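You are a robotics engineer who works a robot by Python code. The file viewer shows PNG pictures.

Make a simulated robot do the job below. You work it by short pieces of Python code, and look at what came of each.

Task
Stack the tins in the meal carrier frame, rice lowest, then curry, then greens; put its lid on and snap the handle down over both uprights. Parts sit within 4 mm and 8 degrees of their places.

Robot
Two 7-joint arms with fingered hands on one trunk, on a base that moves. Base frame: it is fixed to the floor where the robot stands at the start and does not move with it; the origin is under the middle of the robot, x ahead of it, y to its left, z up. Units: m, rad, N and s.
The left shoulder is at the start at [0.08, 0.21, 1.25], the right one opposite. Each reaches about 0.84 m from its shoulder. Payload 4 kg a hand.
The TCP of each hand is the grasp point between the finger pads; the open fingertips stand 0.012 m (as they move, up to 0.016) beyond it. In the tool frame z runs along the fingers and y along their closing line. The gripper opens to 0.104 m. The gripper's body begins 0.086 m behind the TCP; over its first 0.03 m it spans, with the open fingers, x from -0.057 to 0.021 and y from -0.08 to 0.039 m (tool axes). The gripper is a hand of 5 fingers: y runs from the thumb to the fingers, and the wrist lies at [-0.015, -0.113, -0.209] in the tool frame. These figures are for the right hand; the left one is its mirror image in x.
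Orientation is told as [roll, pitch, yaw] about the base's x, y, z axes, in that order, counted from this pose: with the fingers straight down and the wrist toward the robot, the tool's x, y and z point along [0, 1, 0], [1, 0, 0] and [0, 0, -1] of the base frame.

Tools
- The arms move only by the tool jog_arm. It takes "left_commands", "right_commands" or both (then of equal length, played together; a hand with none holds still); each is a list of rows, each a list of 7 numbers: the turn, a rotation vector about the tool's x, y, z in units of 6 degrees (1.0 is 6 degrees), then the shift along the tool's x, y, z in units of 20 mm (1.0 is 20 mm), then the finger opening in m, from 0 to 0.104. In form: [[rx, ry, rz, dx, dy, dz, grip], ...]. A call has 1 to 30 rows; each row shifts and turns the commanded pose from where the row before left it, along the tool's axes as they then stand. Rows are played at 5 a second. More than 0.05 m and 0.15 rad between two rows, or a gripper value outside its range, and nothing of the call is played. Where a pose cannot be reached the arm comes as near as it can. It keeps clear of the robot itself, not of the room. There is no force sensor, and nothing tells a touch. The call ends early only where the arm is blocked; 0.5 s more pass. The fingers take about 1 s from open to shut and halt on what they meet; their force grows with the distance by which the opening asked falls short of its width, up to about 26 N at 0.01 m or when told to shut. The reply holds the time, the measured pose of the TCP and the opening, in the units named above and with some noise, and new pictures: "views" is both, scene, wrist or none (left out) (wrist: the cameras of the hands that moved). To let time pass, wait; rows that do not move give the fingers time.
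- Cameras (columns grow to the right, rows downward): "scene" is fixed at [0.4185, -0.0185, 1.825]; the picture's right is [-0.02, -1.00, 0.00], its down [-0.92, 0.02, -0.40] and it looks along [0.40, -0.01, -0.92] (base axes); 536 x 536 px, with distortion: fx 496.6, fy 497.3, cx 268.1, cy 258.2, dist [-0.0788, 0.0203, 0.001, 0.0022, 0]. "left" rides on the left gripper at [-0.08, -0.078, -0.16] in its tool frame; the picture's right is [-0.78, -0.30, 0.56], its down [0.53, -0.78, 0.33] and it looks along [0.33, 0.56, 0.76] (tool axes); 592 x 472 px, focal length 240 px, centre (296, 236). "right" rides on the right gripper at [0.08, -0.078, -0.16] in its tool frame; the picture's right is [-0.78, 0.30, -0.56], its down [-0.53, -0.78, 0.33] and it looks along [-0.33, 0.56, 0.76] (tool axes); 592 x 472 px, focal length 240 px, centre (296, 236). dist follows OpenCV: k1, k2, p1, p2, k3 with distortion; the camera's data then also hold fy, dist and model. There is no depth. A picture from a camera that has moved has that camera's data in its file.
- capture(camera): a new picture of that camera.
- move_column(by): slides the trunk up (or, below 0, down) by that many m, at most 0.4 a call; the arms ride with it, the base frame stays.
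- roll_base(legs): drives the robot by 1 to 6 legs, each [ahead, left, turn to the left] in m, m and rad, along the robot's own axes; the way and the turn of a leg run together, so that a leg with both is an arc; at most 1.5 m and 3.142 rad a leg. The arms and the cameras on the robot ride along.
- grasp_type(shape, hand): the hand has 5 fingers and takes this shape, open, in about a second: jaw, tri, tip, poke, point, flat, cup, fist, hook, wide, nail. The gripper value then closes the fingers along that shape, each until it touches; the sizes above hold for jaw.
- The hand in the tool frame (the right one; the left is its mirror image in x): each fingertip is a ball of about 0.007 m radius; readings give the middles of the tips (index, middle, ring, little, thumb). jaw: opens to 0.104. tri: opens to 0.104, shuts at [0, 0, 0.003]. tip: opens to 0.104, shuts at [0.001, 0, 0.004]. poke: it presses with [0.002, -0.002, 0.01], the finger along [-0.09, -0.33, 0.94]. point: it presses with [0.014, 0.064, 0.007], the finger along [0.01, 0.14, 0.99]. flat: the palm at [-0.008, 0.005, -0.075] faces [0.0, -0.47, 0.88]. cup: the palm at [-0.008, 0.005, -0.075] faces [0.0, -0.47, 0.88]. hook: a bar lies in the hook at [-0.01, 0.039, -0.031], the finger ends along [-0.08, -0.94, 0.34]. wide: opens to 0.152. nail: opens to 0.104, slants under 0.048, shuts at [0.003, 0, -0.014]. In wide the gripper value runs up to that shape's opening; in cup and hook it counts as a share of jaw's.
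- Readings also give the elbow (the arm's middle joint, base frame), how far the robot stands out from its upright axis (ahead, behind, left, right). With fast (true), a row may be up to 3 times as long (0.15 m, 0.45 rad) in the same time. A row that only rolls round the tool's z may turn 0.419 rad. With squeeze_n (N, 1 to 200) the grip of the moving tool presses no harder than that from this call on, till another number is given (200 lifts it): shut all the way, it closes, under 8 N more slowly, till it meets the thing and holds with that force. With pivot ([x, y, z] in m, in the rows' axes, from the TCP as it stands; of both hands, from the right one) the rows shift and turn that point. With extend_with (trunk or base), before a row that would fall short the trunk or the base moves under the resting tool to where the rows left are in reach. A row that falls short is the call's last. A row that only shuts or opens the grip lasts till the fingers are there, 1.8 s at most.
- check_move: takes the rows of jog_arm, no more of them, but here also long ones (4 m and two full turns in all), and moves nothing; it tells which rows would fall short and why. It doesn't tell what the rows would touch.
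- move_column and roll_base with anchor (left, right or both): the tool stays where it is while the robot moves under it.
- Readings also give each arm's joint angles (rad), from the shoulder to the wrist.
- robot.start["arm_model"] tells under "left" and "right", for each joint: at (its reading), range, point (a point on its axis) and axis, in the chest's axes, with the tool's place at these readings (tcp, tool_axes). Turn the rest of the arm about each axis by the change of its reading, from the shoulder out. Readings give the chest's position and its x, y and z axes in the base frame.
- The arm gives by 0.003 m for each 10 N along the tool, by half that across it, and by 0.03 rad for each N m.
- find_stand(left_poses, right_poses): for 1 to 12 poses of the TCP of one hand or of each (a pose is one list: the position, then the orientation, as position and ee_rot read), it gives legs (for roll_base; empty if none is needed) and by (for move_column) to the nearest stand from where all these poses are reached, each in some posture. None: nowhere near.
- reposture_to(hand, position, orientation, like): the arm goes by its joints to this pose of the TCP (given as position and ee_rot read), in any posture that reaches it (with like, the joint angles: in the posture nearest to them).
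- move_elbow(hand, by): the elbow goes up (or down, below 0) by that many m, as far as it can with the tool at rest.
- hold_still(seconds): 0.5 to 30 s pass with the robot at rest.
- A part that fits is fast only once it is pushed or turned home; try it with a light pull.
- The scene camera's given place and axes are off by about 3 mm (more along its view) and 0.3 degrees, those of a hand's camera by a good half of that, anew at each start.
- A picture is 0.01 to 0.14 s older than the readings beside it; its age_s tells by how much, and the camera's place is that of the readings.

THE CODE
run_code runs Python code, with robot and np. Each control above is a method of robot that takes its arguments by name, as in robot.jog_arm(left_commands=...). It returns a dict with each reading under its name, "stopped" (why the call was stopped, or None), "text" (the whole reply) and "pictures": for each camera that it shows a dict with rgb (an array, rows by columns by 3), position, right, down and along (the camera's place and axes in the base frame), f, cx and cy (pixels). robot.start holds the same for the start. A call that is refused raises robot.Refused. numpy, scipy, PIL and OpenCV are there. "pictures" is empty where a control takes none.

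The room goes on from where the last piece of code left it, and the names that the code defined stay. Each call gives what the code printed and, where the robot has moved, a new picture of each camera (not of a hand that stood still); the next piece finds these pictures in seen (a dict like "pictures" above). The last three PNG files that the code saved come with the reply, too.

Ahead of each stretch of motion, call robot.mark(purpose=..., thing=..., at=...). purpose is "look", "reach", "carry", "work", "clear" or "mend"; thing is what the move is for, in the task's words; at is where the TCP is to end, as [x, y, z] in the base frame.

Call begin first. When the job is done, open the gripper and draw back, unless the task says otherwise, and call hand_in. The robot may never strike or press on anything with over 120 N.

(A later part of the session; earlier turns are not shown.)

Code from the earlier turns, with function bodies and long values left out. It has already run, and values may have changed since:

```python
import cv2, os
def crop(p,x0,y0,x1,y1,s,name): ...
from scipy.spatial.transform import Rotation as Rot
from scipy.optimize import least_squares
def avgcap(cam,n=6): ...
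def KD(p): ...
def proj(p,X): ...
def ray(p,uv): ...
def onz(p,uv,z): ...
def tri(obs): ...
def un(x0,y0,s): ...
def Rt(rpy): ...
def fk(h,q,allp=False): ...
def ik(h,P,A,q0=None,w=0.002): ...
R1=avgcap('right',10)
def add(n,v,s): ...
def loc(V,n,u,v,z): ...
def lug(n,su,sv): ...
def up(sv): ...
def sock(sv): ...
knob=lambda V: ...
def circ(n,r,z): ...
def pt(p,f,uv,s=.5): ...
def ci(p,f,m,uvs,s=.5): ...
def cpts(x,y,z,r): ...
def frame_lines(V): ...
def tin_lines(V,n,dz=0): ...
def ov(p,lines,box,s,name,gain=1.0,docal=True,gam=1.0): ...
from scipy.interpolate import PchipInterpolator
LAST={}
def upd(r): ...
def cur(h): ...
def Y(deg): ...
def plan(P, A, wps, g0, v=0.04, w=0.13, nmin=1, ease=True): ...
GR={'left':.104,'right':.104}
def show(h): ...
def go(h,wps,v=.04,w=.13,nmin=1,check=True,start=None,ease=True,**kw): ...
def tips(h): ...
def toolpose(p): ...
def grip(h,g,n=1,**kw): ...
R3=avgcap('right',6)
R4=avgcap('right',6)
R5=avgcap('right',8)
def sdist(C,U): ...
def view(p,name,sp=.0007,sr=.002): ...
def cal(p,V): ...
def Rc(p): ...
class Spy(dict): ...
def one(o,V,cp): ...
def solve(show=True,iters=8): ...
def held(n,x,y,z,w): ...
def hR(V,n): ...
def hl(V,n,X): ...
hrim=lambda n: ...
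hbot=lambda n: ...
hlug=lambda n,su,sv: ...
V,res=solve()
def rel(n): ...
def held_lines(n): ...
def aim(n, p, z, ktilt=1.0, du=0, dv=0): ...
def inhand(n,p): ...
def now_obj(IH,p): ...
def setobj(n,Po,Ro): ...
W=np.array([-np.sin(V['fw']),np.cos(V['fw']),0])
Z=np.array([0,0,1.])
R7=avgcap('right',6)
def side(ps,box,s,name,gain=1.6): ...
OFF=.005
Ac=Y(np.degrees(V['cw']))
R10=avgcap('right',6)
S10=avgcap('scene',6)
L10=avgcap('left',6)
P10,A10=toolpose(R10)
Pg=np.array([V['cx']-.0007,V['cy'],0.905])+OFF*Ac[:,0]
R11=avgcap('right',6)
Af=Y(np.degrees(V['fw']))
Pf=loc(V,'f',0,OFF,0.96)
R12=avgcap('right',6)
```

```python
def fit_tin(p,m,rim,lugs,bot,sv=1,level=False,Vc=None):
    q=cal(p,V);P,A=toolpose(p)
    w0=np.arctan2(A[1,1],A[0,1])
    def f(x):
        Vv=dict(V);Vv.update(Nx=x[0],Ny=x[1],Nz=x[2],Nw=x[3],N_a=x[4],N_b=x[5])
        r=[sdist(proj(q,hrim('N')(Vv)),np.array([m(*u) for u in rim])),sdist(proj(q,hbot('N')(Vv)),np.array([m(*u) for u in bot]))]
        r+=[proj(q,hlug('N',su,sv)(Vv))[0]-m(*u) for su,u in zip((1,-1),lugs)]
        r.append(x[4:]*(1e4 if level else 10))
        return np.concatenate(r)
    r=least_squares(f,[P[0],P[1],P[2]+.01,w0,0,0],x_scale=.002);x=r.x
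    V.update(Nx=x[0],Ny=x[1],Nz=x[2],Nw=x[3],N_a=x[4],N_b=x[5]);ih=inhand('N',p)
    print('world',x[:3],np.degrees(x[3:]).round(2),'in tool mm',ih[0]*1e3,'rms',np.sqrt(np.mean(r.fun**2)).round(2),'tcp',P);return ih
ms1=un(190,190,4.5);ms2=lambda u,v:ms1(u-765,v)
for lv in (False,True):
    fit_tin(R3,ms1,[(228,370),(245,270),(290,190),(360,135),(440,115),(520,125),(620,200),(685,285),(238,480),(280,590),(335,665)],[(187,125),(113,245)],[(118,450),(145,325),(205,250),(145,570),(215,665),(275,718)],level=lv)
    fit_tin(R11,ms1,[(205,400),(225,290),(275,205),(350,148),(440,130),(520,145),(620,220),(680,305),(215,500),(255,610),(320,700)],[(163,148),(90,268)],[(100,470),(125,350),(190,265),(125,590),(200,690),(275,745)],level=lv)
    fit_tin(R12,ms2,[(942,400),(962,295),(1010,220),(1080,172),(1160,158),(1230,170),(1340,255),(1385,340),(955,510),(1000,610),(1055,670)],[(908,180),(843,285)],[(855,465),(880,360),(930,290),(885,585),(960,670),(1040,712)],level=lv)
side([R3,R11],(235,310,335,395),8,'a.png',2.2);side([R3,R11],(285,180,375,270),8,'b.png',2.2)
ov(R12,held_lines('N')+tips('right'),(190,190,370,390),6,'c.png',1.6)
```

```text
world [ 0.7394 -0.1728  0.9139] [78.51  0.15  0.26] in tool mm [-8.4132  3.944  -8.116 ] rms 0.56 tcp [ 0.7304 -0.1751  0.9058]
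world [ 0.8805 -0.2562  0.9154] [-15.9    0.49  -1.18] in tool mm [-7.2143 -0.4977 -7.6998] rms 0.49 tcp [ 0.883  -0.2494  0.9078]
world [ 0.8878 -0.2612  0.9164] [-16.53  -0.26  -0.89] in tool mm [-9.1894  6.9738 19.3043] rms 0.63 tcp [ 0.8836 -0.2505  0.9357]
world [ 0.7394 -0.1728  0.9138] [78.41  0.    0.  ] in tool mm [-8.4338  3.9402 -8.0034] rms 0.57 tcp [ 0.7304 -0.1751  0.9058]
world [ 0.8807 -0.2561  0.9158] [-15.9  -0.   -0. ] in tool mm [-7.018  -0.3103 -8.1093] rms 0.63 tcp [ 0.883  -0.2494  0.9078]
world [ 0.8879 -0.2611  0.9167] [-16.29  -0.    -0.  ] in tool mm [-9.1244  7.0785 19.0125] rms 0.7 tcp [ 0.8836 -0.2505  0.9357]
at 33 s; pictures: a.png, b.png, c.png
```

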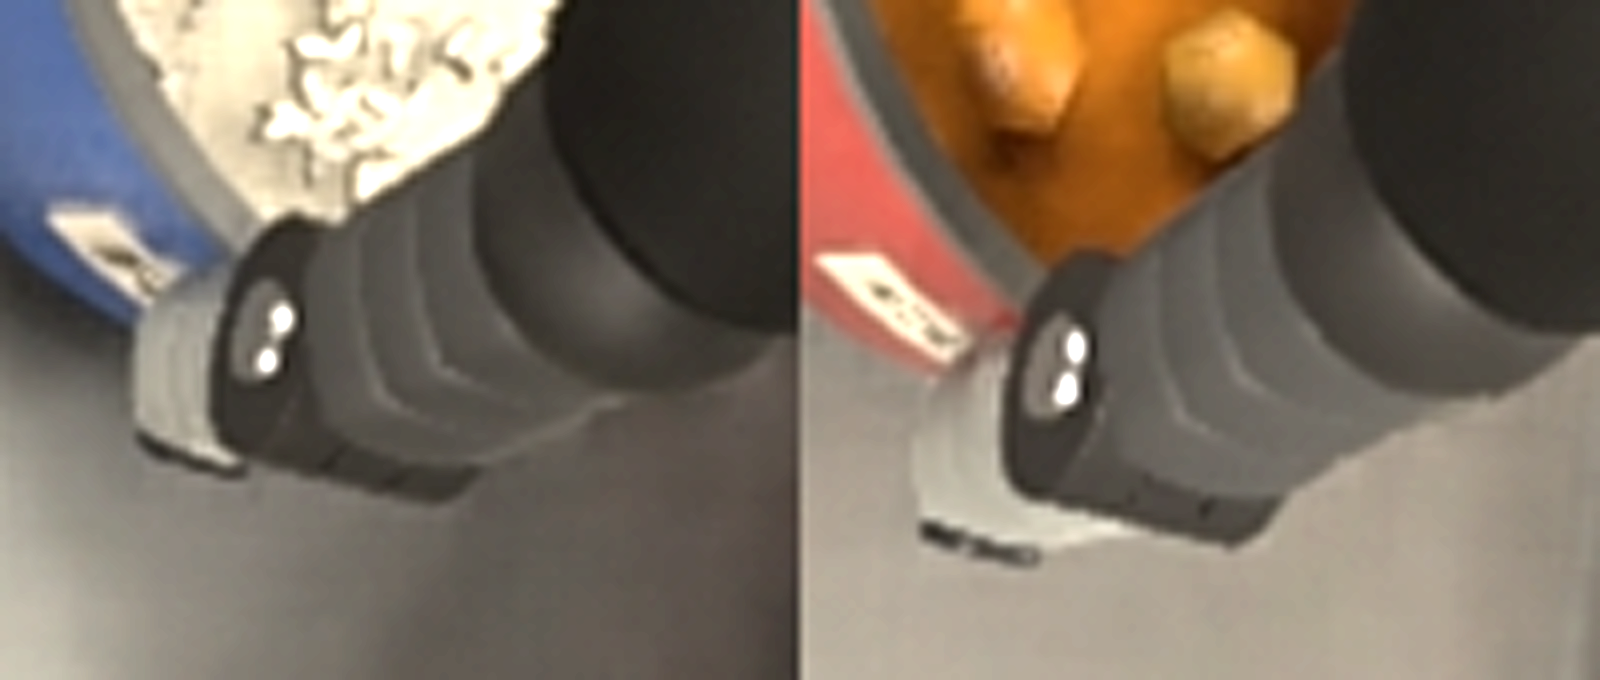

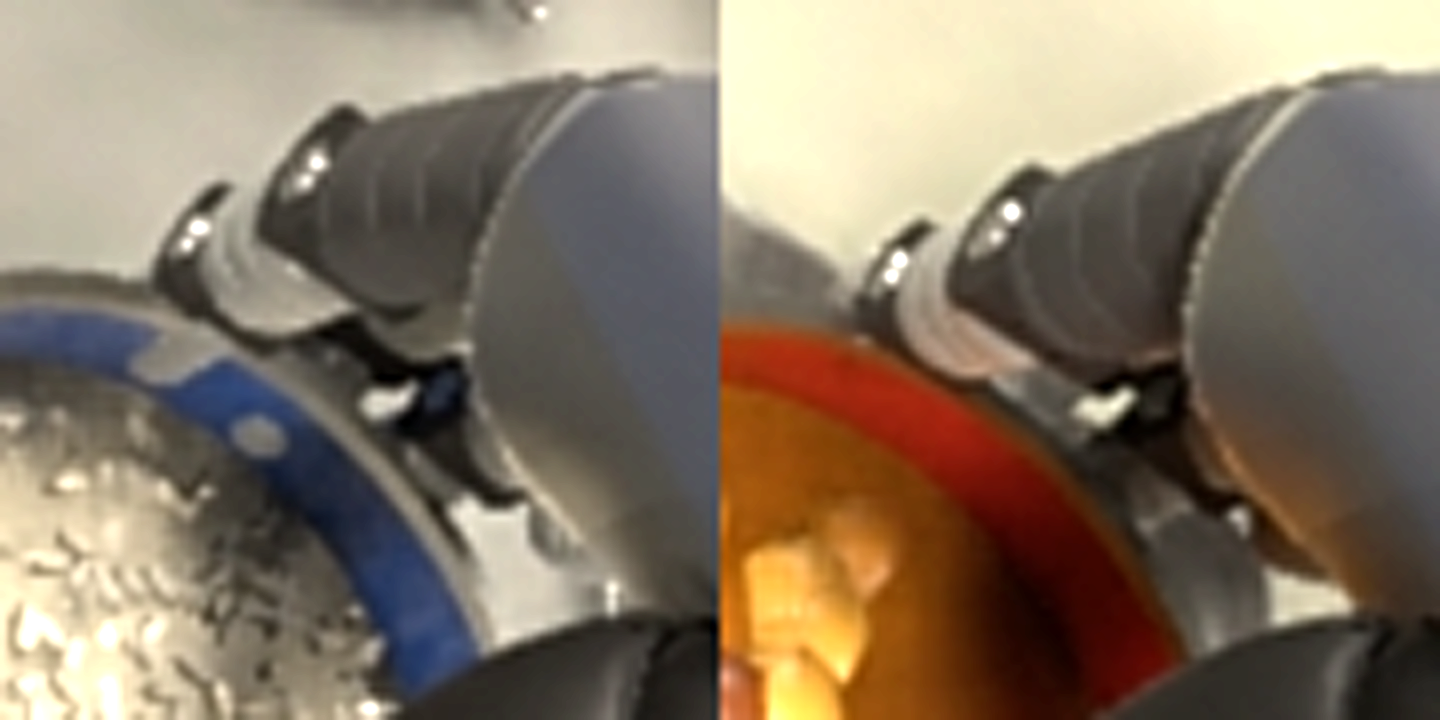

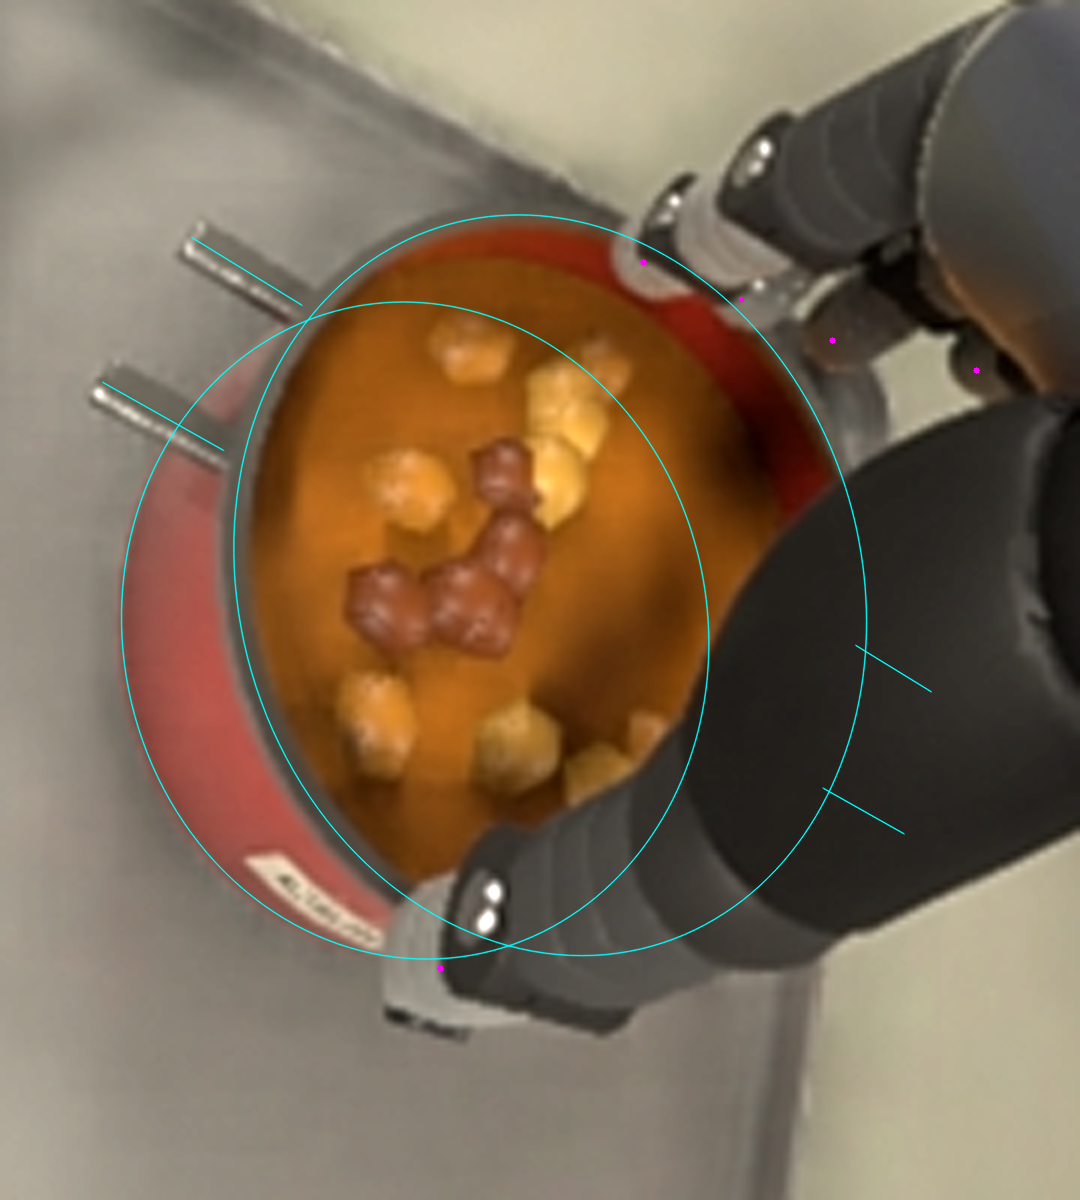

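```python
# the curry has moved: keep the old observations for the old place, use the last fit for the new one
Cn=np.array([V['Nx'],V['Ny'],V['Nz']]);Ac=Y(np.degrees(V['Nw']))
P12,A12=toolpose(R12)
Pg=Cn-Ac@np.array([-.0075,.002,-.0075]);print(Pg)
robot.mark(purpose="mend",thing="curry tin",at=[float(x) for x in Pg])
rows,_=plan(P12,A12,[(np.r_[Pg[:2],P12[2]],Ac,.13)],.125,nmin=3,ease=False)
rows2,_=plan(np.r_[Pg[:2],P12[2]],Ac,[(Pg,Ac,.13)],.13,v=.014)
r=upd(robot.jog_arm(right_commands=rows+rows2));GR['right']=.13;show('right')
R13=avgcap('right',6);R13['cam']='R'
side([R3,R13],(190,190,360,390),4.5,'b.png')
```

```text
[ 0.8881 -0.2534  0.9092]
right [ 0.8872 -0.2524  0.907 ] [  0.23   0.   -16.04] gap 0.1297 q [0.628, 0.623, -1.072, 1.356, 0.115, -1.175, 0.757] t 35.2 stopped None
at 35 s; pictures: scene, right, b.png
```

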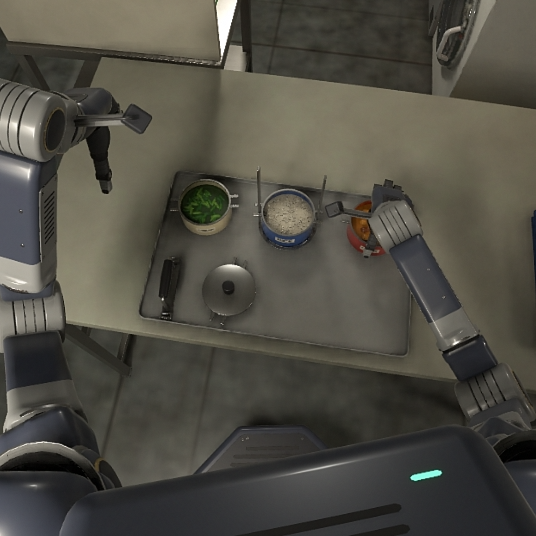

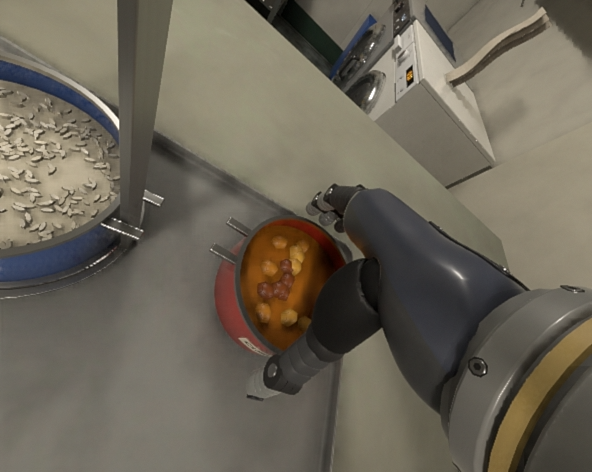

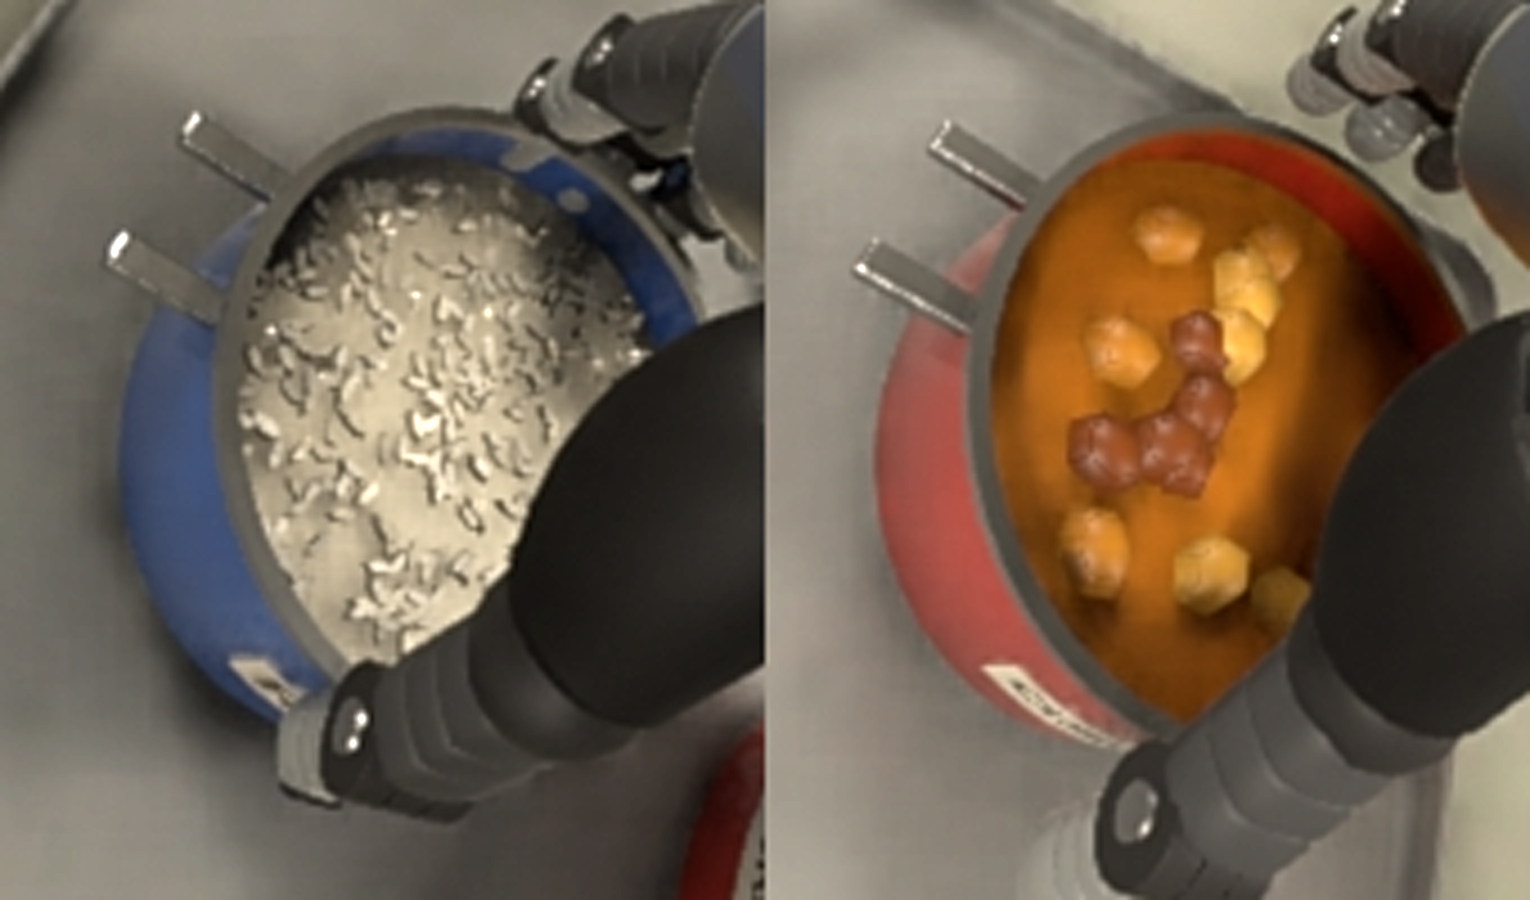

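```python
ih=fit_tin(R13,ms2,[(980,390),(998,280),(1045,198),(1120,138),(1210,118),(1290,133),(1385,205),(1450,300),(990,490),(1030,600),(1095,680),(1160,720)],[(938,135),(863,255)],[(873,460),(900,340),(960,255),(900,580),(970,675),(1050,730)],level=True)
if -0.0095<ih[0][2]<-0.0055:
    r=grip('right',.092,3)
    R14=avgcap('right',6);R14['cam']='R'
    side([R3,R14],(190,190,360,390),4.5,'b.png')
```

```text
world [ 0.888  -0.261   0.9167] [-16.18   0.    -0.  ] in tool mm [-7.2458  2.1801 -8.2288] rms 0.51 tcp [ 0.8879 -0.2534  0.9085]
right [ 0.8876 -0.2531  0.9107] [  0.23  -0.34 -16.21] gap 0.0975 q [0.63, 0.623, -1.072, 1.361, 0.11, -1.173, 0.759] t 37.3 stopped None
[[0.0057, 0.0599, 0.0016], [-0.0108, 0.0604, 0.0031], [-0.0273, 0.0573, -0.0006], [-0.0429, 0.0544, -0.0181], [-0.0004, -0.0577, 0.0017]]
at 37 s; pictures: scene, right, b.png
```

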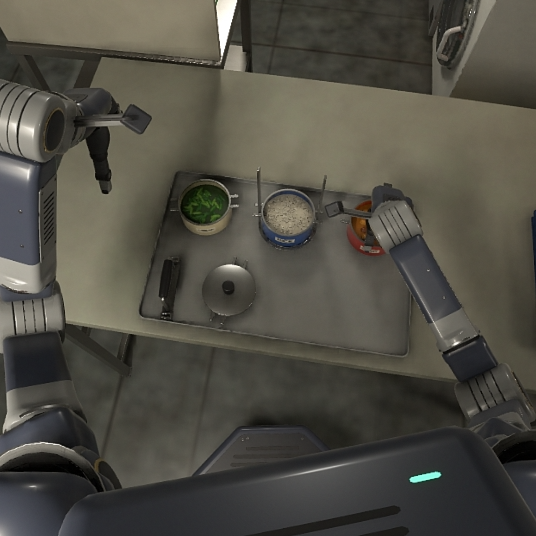

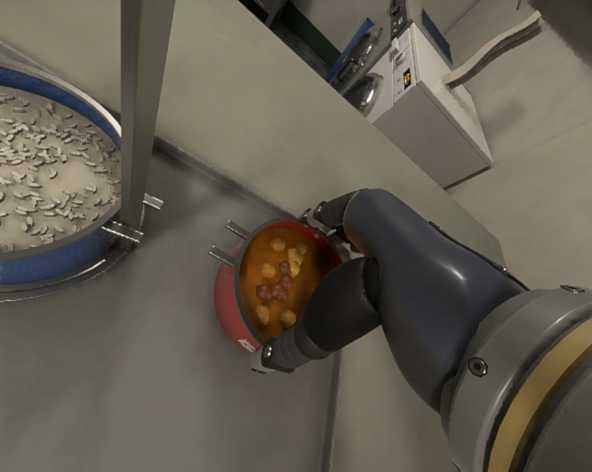

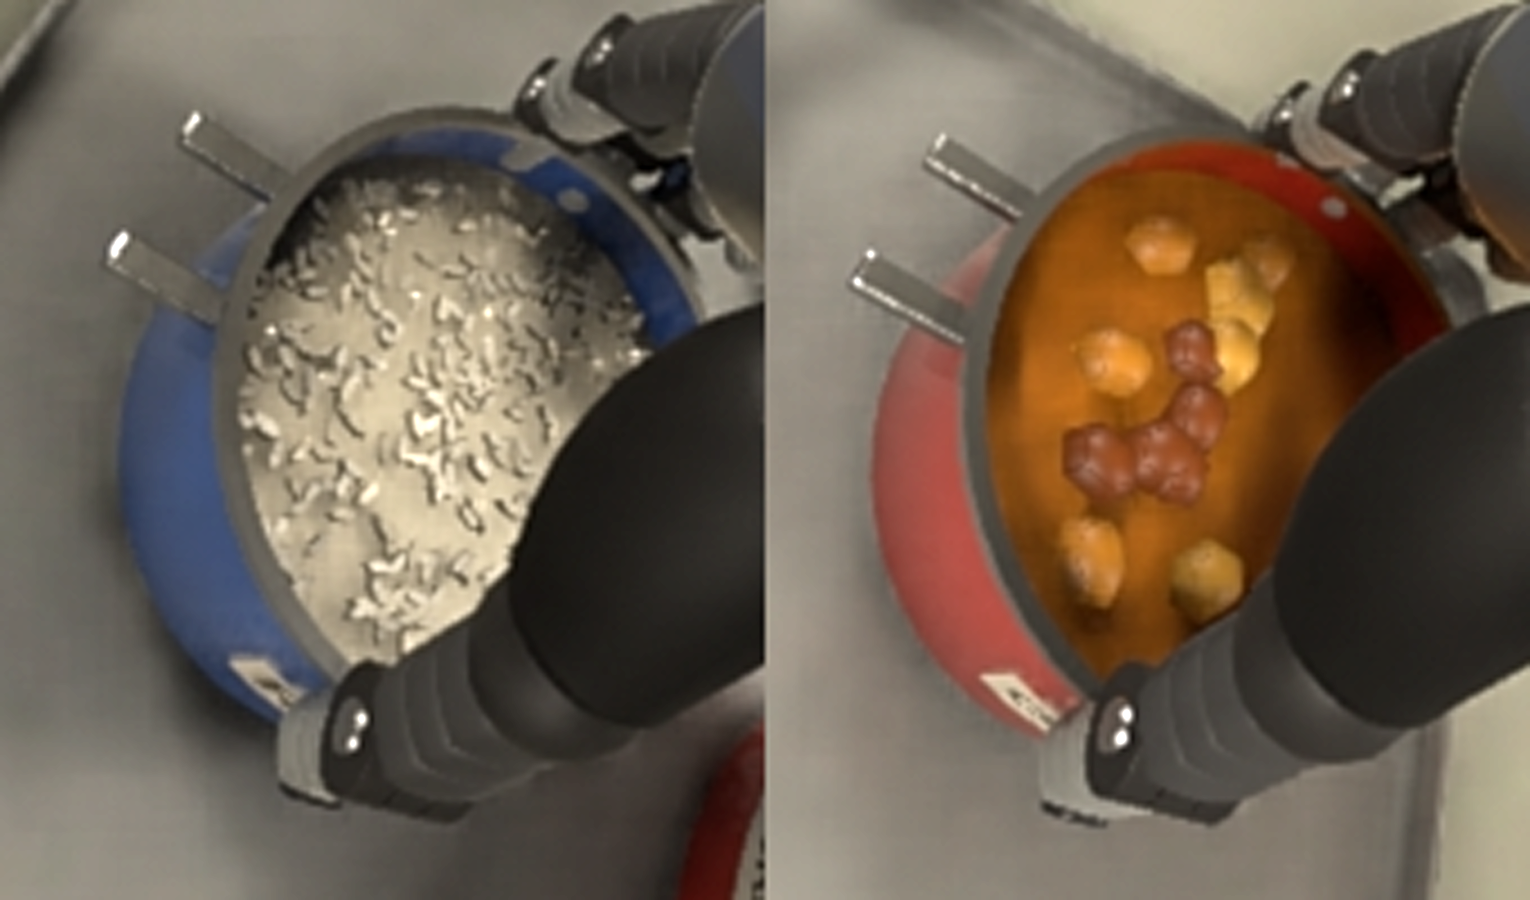

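```python
robot.mark(purpose="carry",thing="curry tin",at=[float(x) for x in Pf])
r=go('right',[(Pg+.02*Z,Ac,.092)],v=.01,start=(Pg,Ac),check=False)
print(LAST['right_fingertips'])
R15=avgcap('right',6);R15['cam']='R'
side([R14,R15],(190,190,360,390),4.5,'b.png')
```

```text
right [ 0.8876 -0.2535  0.9292] [  0.29   0.   -16.1 ] gap 0.0984 q [0.627, 0.644, -1.054, 1.403, 0.134, -1.234, 0.744] t 38.5 stopped None
 err [-0.4729 -0.1238  0.0481] [ 0.28 -0.08  0.19]
[[0.0057, 0.0599, 0.0016], [-0.0108, 0.0604, 0.0031], [-0.0286, 0.0566, 0.0004], [-0.0429, 0.0544, -0.0181], [0.002, -0.0592, -0.0002]]
at 39 s; pictures: scene, right, b.png
```

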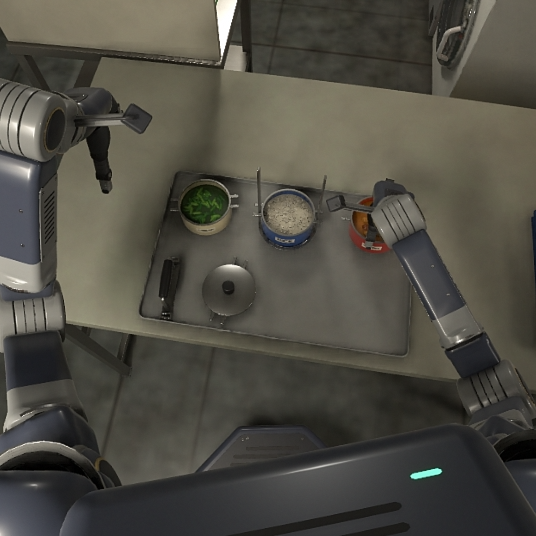

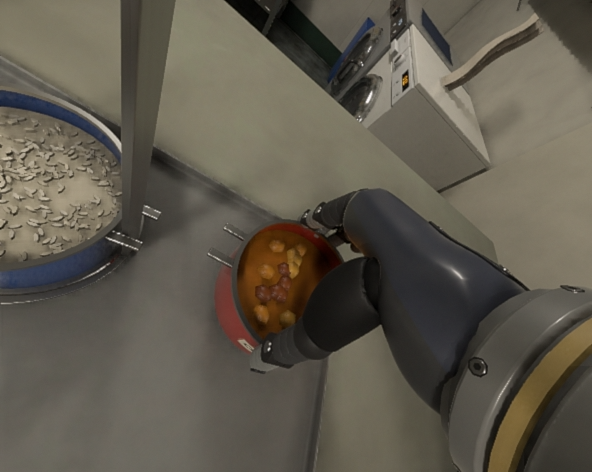

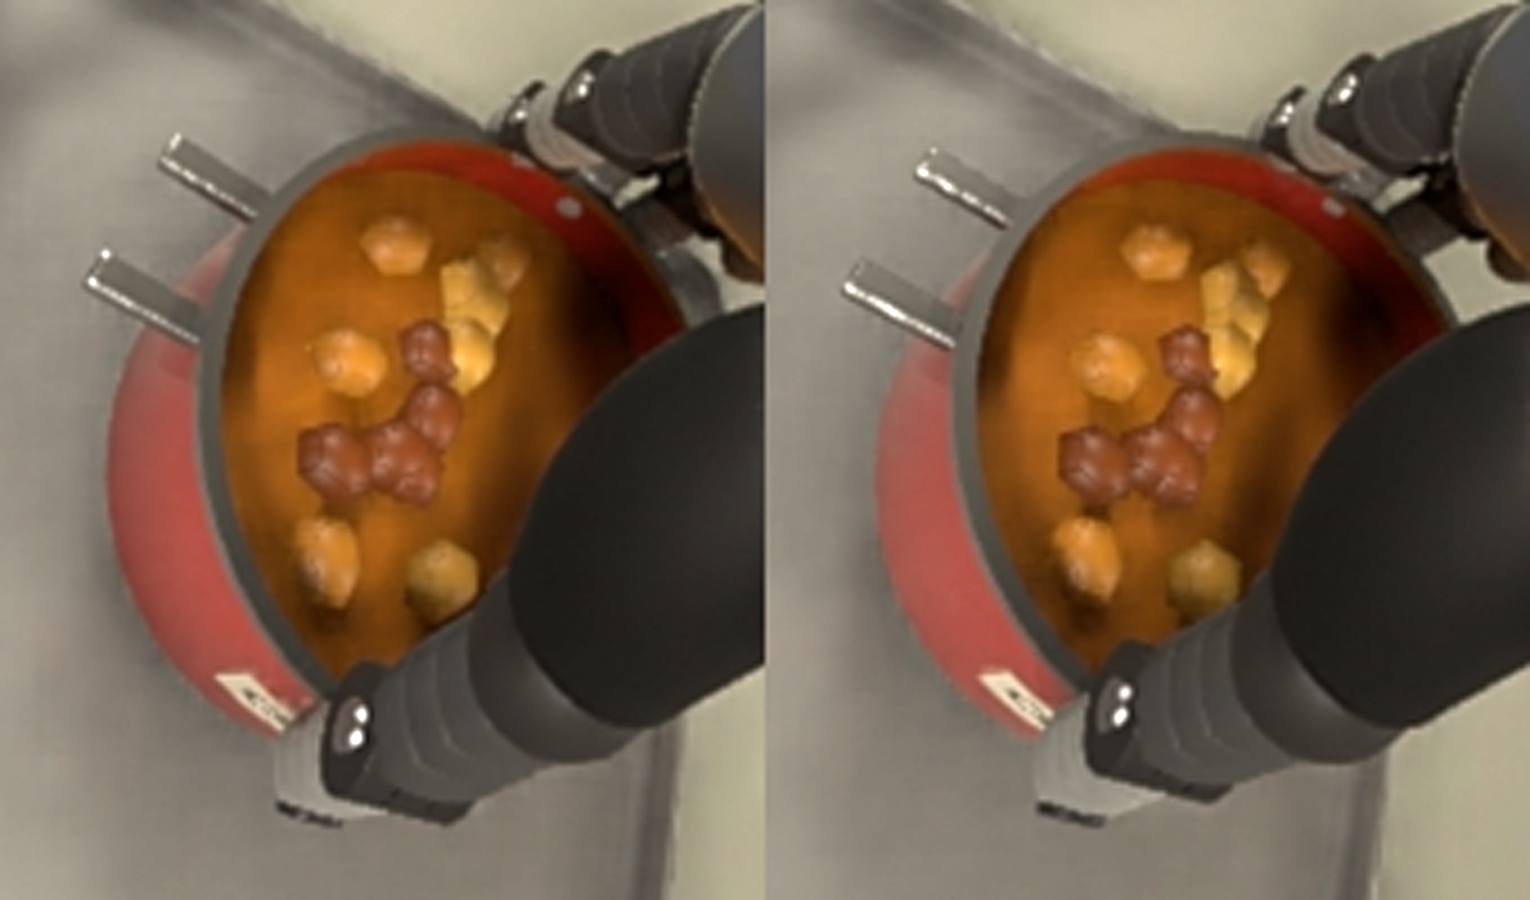

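```python
fit_tin(R14,ms1,[(207,400),(228,290),(280,205),(355,148),(440,132),(520,147),(620,218),(680,305),(217,500),(257,610),(320,695)],[(167,148),(94,268)],[(108,470),(132,350),(195,265),(132,590),(205,688),(272,737)])
fit_tin(R15,ms2,[(962,400),(985,290),(1035,208),(1110,155),(1200,140),(1280,153),(1385,222),(1450,315),(972,500),(1012,605),(1075,688)],[(925,163),(850,278)],[(876,470),(900,355),(955,280),(900,590),(970,688),(1035,737)])
r=upd(robot.hold_still(seconds=1.5));show('right');print(LAST['right_fingertips'])
R16=avgcap('right',6);R16['cam']='R'
def flow(p,q,box):
    x0,y0,x1,y1=box;g=lambda p:cv2.cvtColor(p['rgb'],cv2.COLOR_RGB2GRAY).astype(np.float32)[y0:y1,x0:x1]
    M=np.eye(2,3,dtype=np.float32);cc,M=cv2.findTransformECC(g(p),g(q),M,cv2.MOTION_TRANSLATION,(3,100,1e-5),None,1);return M[:,2].round(2),round(cc,3)
print(flow(R15,R16,(250,235,305,305)),flow(R14,R15,(250,235,305,305)),flow(R3,R4,(250,240,305,305)),flow(R4,R5,(222,300,262,350)))
side([R15,R16],(190,190,360,390),4.5,'b.png')
```

```text
world [ 0.8848 -0.2608  0.9168] [-16.56  -0.01  -1.31] in tool mm [-7.9933  0.2617 -6.3893] rms 0.42 tcp [ 0.8868 -0.2531  0.9104]
world [ 0.8854 -0.2604  0.9335] [-16.28  -2.68  -0.67] in tool mm [-7.836   0.5333 -4.463 ] rms 0.35 tcp [ 0.8871 -0.2527  0.9291]
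right [ 0.8877 -0.2537  0.9291] [  0.29   0.   -16.1 ] gap 0.0988 q [0.627, 0.644, -1.054, 1.403, 0.134, -1.232, 0.744] t 40.0 stopped None
[[0.0063, 0.0591, 0.0022], [-0.0108, 0.0604, 0.0031], [-0.0286, 0.0566, 0.0004], [-0.0429, 0.0544, -0.0181], [-0.0003, -0.0588, 0.0011]]
(array([0.44, 0.54], dtype=float32), 0.968) (array([-1.07,  0.92], dtype=float32), 0.96) (array([-0.56, -0.97], dtype=float32), 0.871) (array([1.26, 0.85], dtype=float32), 0.321)
at 40 s; pictures: scene, b.png
```

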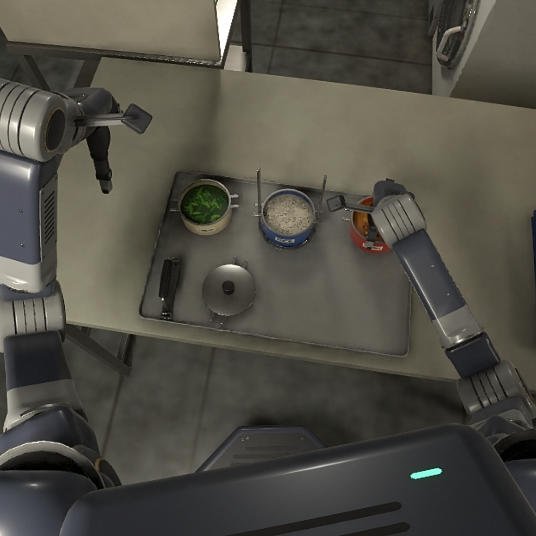

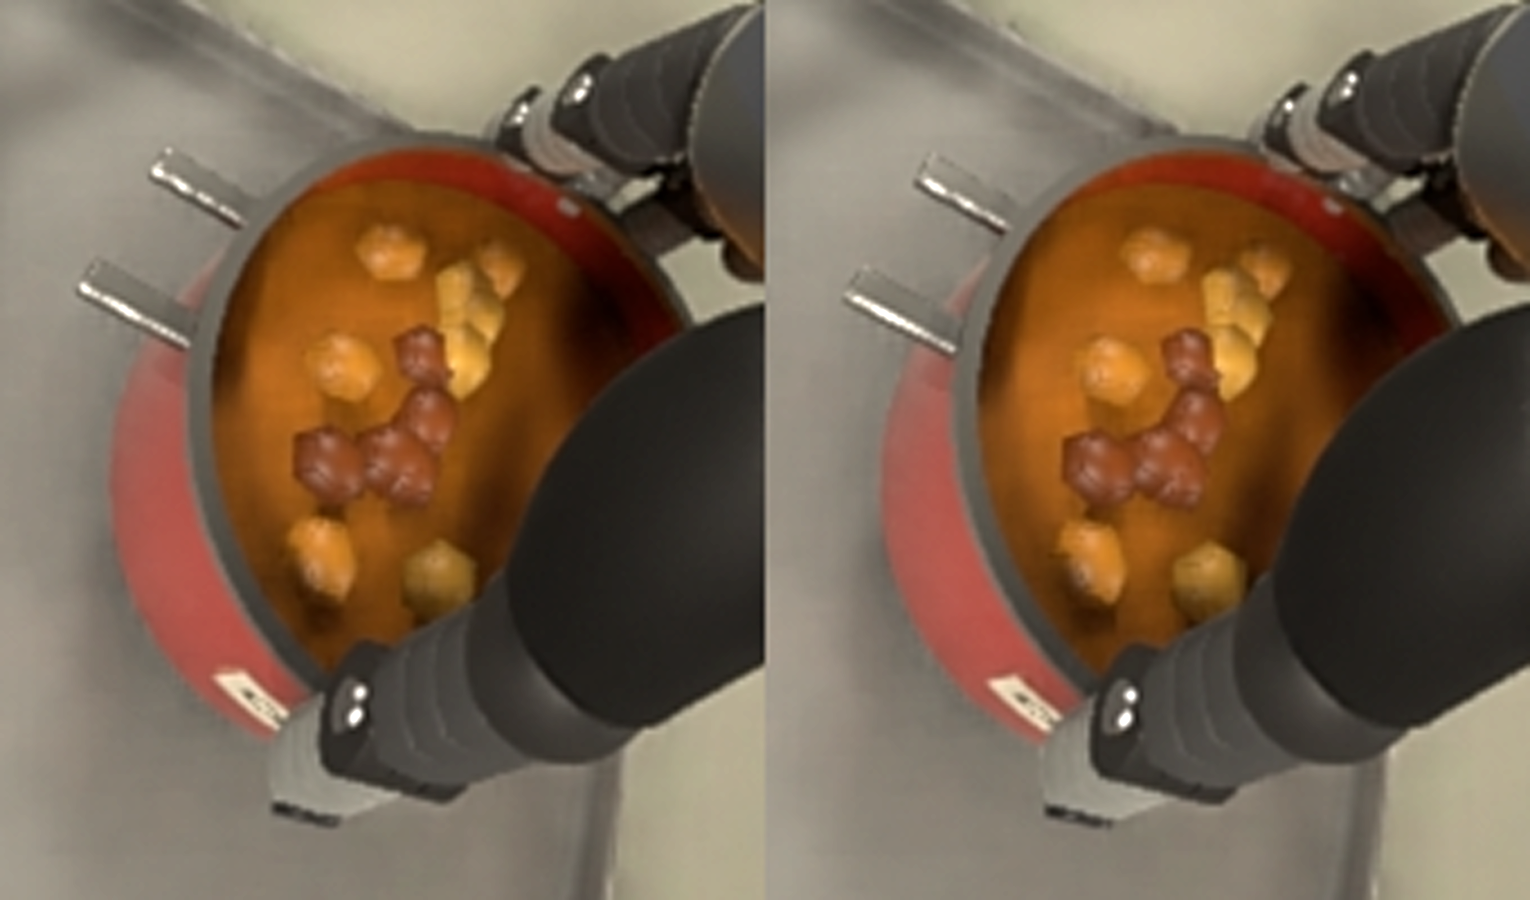

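```python
side([R1,R12,R13],(285,175,365,255),6.5,'a.png',2.2);side([R11,R16,R7],(285,175,365,255),6.5,'b.png',2.2);side([R1,R11,R16,R7],(240,320,310,390),5.5,'c.png',2.2)
```

```text
at 40 s; pictures: a.png, b.png, c.png
```

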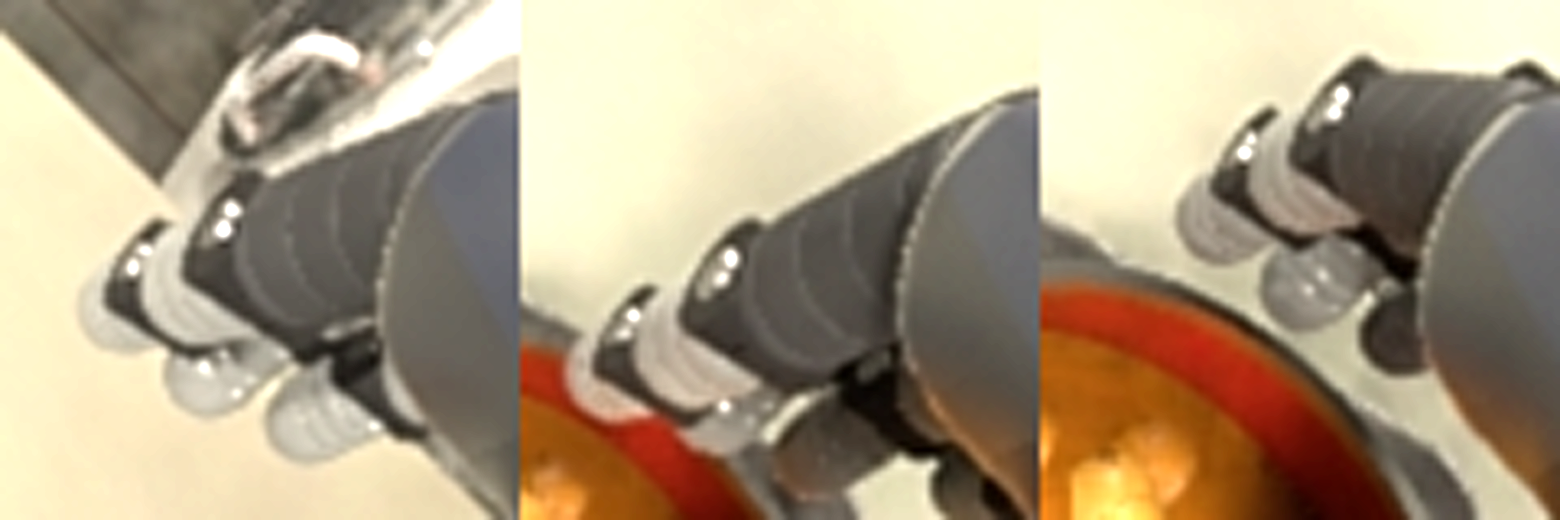

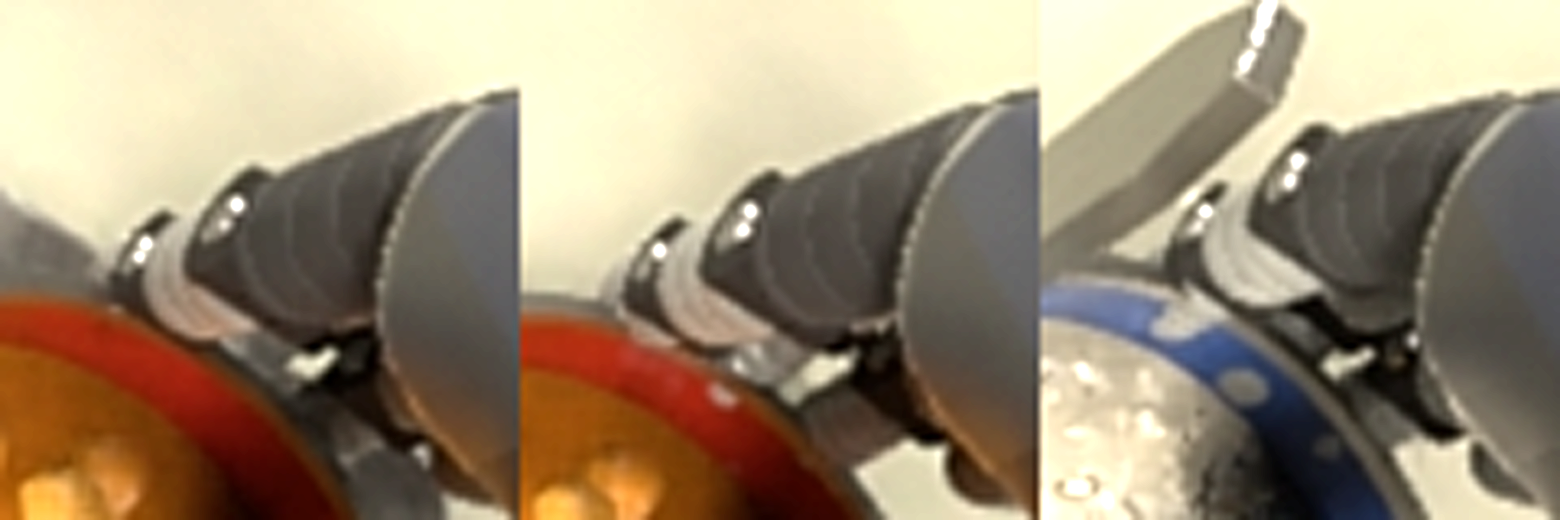

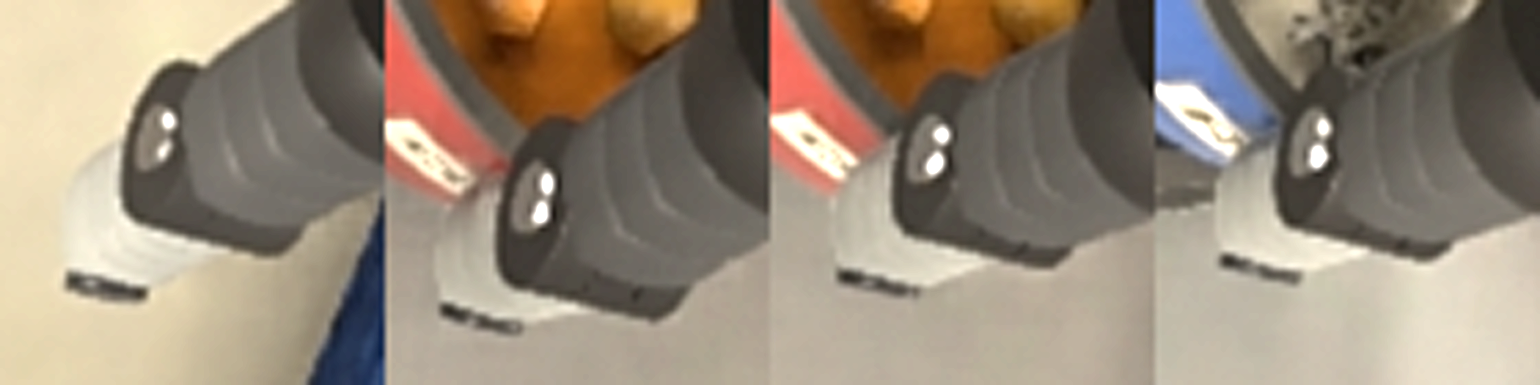

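```python
def intool(p,uv,x):
    q=cal(p,V);P,A=toolpose(p);o=A.T@(q['position']-P);dd=A.T@ray(q,uv);return (o+dd*(x-o[0])/dd[0])[1:]*1e3
mf=un(285,175,6.5)
for n,p,k,dip,pip in[('jaw104',R1,0,(132,262),(222,222)),('free92',R12,1,(625,322),(720,272)),('free130',R13,2,(1245,145),(1333,105)),('try1',R11,0,(135,255),(225,216)),('now',R16,1,(650,255),(738,222)),('rice',R7,2,(1198,218),(1288,172))]:
    print(n,'DIP',intool(p,mf(dip[0]-520*k,dip[1]),.0135).round(1),'PIP',intool(p,mf(pip[0]-520*k,pip[1]),.0145).round(1))
mt=un(240,320,5.5)
for n,p,k,ip,nail in[('jaw104',R1,0,(157,135),(107,288)),('try1',R11,1,(533,197),(482,318)),('now',R16,2,(928,148),(878,284)),('rice',R7,3,(1312,145),(1262,268))]:
    print(n,'IP',intool(p,mt(ip[0]-385*k,ip[1]),.009).round(1),'nail',intool(p,mt(nail[0]-385*k,nail[1]),0).round(1))
```

```text
jaw104 DIP [ 52.1 -15.1] PIP [ 45.4 -37.6]
free92 DIP [ 42.4 -13.6] PIP [ 38.1 -36.3]
free130 DIP [ 68.6 -23.8] PIP [ 60.4 -45.2]
try1 DIP [ 53.4 -15.1] PIP [ 46.3 -37.7]
now DIP [ 54.3 -13.5] PIP [ 46.1 -36.5]
rice DIP [ 58.6 -17.8] PIP [ 52.5 -39.7]
jaw104 IP [-53. -21.] nail [-66.9  -3.6]
try1 IP [-59.2 -23.8] nail [-70.   -3.8]
now IP [-54.3 -22.3] nail [-66.5  -3.6]
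rice IP [-54.  -21.8] nail [-64.9  -2. ]
at 40 s; pictures: none, as the robot has not moved
```

```python
def tinfeat(p):
    # sub-pixel edges of the held tin: rim's inner edge (far side and left), bottom outline, by the red/grey contrast
    im=p['rgb'].astype(float);sat=(im[...,0]-im[...,2])/(im.sum(2)+20)
    from scipy.ndimage import map_coordinates as mc
    out=[]
    for (x0,y0,x1,y1) in [(284,216,284,228),(284,216,284,228),(208,294,222,294),(232,278,244,278),(226,345,238,333),(330,232,322,242)][1:]:
        t=np.linspace(0,1,121);v=np.mean([mc(sat,[y0+(y1-y0)*t+o*(x1-x0)/14,x0+(x1-x0)*t-o*(y1-y0)/14],order=1) for o in(-2,-1,0,1,2)],0)
        g=np.maximum(np.gradient(v),0)**2;out.append((g*t).sum()/g.sum()*np.hypot(x1-x0,y1-y0))
    return np.array(out).round(2)
print(tinfeat(R14),tinfeat(R15),tinfeat(R16))
prev=R16
for i in range(2):
    r=upd(robot.hold_still(seconds=1.5))
    p=avgcap('right',6);p['cam']='R';f=flow(prev,p,(250,235,305,305));print(LAST['clock'],f,tinfeat(p),LAST['right_finger_gap']);prev=p
    if np.abs(f[0]).max()>.8: break
R17=prev
side([R16,R17],(190,190,360,390),4.5,'b.png')
```

```text
[5.11 5.33 6.86 7.07 7.14] [6.88 6.23 4.86 6.7  8.87] [7.55 7.55 5.06 7.18 8.99]
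41.5 (array([-0.15, -0.54], dtype=float32), 0.974) [6.93 6.57 5.85 7.03 8.96] 0.0988
43.0 (array([-0.24, -0.35], dtype=float32), 0.971) [6.47 5.71 5.95 6.97 9.01] 0.0987
at 43 s; pictures: scene, b.png
```

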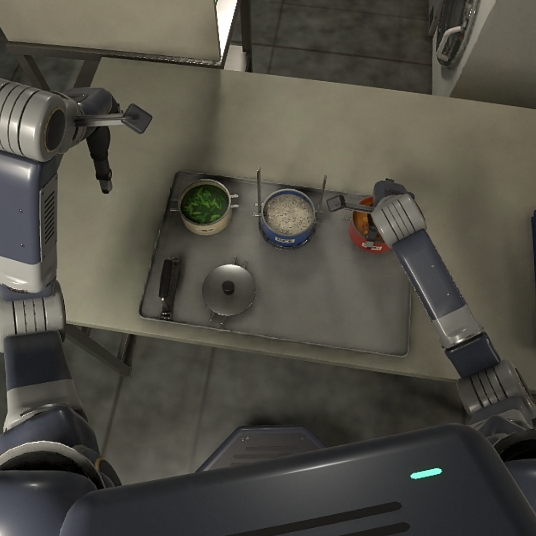

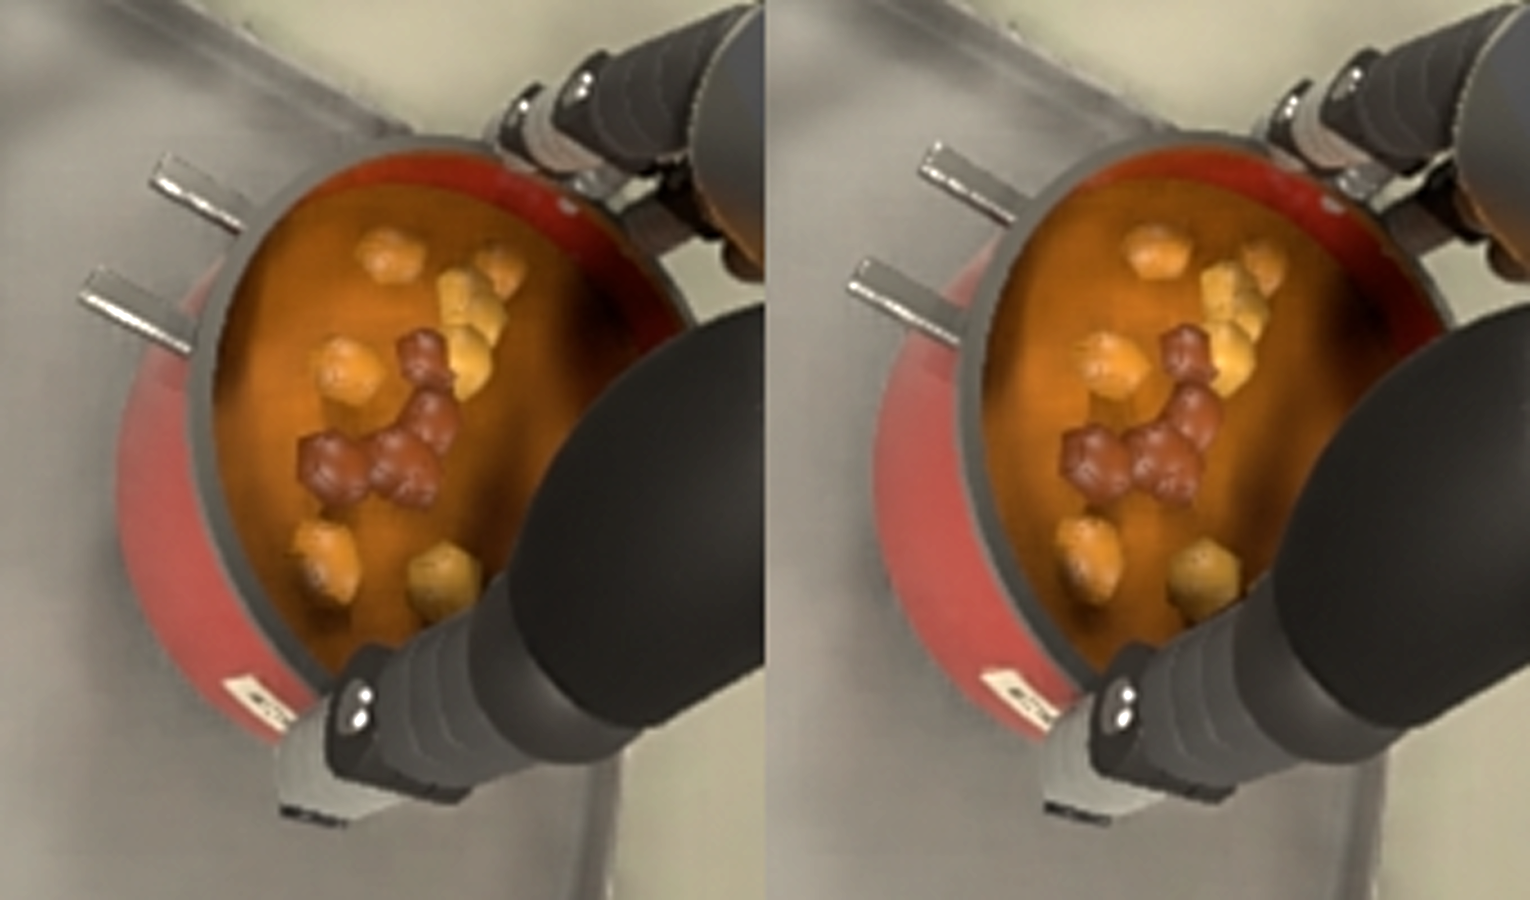

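```python
def plan_s(P,A,wps,g0,n):
    # like plan, with a smooth (raised-cosine) start and stop over n rows
    Ps=np.array([P]+[x[0] for x in wps]);G=np.array([g0]+[x[2] for x in wps])
    rv=np.array([np.zeros(3)]+[Rot.from_matrix(x[1]@A.T).as_rotvec() for x in wps])
    seg=np.maximum(np.maximum(np.linalg.norm(np.diff(Ps,axis=0),axis=1),.25*np.linalg.norm(np.diff(rv,axis=0),axis=1)),1e-5)
    s=np.r_[0,np.cumsum(seg)];f=PchipInterpolator(s,np.c_[Ps,rv,G]);ss=np.linspace(0,s[-1],400);X=f(ss)
    c=np.r_[0,np.cumsum(np.maximum(np.maximum(np.linalg.norm(np.diff(X[:,:3],axis=0),axis=1),.25*np.linalg.norm(np.diff(X[:,3:6],axis=0),axis=1)),1e-9))]
    k=np.arange(n)+.5;e=max(2,n*.25);wt=np.sin(np.pi/2*np.minimum(1,np.minimum(k,n-k)/e))**1.5
    X=f(np.interp(np.cumsum(wt)/wt.sum()*c[-1],c,ss));rows=[];p,a=P,A
    for x in X:
        a2=Rot.from_rotvec(x[3:6]).as_matrix()@A
        rows.append([float(v) for v in [*(Rot.from_matrix(a.T@a2).as_rotvec()/np.radians(6)),*(a.T@(x[:3]-p)/.02),x[6]]]);p,a=x[:3],a2
    return rows
def gos(h,start,wps,n,check=False,**kw):
    rows=plan_s(*start,wps,GR[h],n);R_=np.array(rows);print('max step',(np.linalg.norm(R_[:,3:6],axis=1).max()*.02).round(4),(np.linalg.norm(R_[:,:3],axis=1).max()*np.radians(6)).round(3))
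    if check:
        t=robot.check_move(**{h+'_commands':rows})['text'];print(t)
        if check=='only' or 'every row is in reach' not in t: return
    r=upd(robot.jog_arm(**{h+'_commands':rows},**kw));GR[h]=wps[-1][2];show(h)
    print(' err',(cur(h)[0]-wps[-1][0])*1e3,np.degrees(Rot.from_matrix(cur(h)[1]@wps[-1][1].T).as_rotvec()).round(2));return r
def snap(n=6):
    out=[]
    for c_,k in(('right','R'),('left','L'),('scene','S')):
        p=avgcap(c_,n);p['cam']=k;out.append(p)
    return out
P17,A17=toolpose(R17)
Ph=loc(V,'f',-.0005,.008,1.124)
wp=[(P17+.07*Z,Ac,.092),(P17+.015*W+.15*Z,Y(-14.5),.092),(np.r_[(P17+.075*W)[:2],1.127],Y(-12),.092),(Ph,Af,.092)]
r=gos('right',(P17,A17),wp,20,check=True)
print(LAST['right_fingertips'])
R18,L18,S18=snap()
side([R17,R18],(190,190,360,390),4.5,'a.png');print(tinfeat(R18))
ov(L18,[],(420,60,592,270),6,'b.png',1.6)
ov(S18,[],(230,120,370,260),8,'c.png',1.4)
```

```text
max step 0.0219 0.012
every row is in reach
right fingertips at the last pose, as now bent (base frame): [[0.973, -0.076, 1.121], [0.97, -0.093, 1.12], [0.965, -0.108, 1.122], [0.959, -0.123, 1.141], [0.855, -0.061, 1.122]]
right [ 0.9135 -0.0724  1.1233] [ 0.17 -0.06 -9.97] gap 0.0988 q [0.065, 1.152, -0.878, 1.293, 0.339, -1.674, 0.916] t 47.9 stopped None
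 err [ 0.0446 -0.7011 -0.7   ] [ 0.16 -0.09 -0.13]
[[0.0061, 0.0594, 0.0021], [-0.0108, 0.0604, 0.0031], [-0.0264, 0.0575, 0.0006], [-0.0429, 0.0544, -0.0181], [-0.0003, -0.0588, 0.0011]]
[7.91 6.91 5.   6.53 9.91]
at 48 s; pictures: scene, right, a.png, b.png, c.png
```

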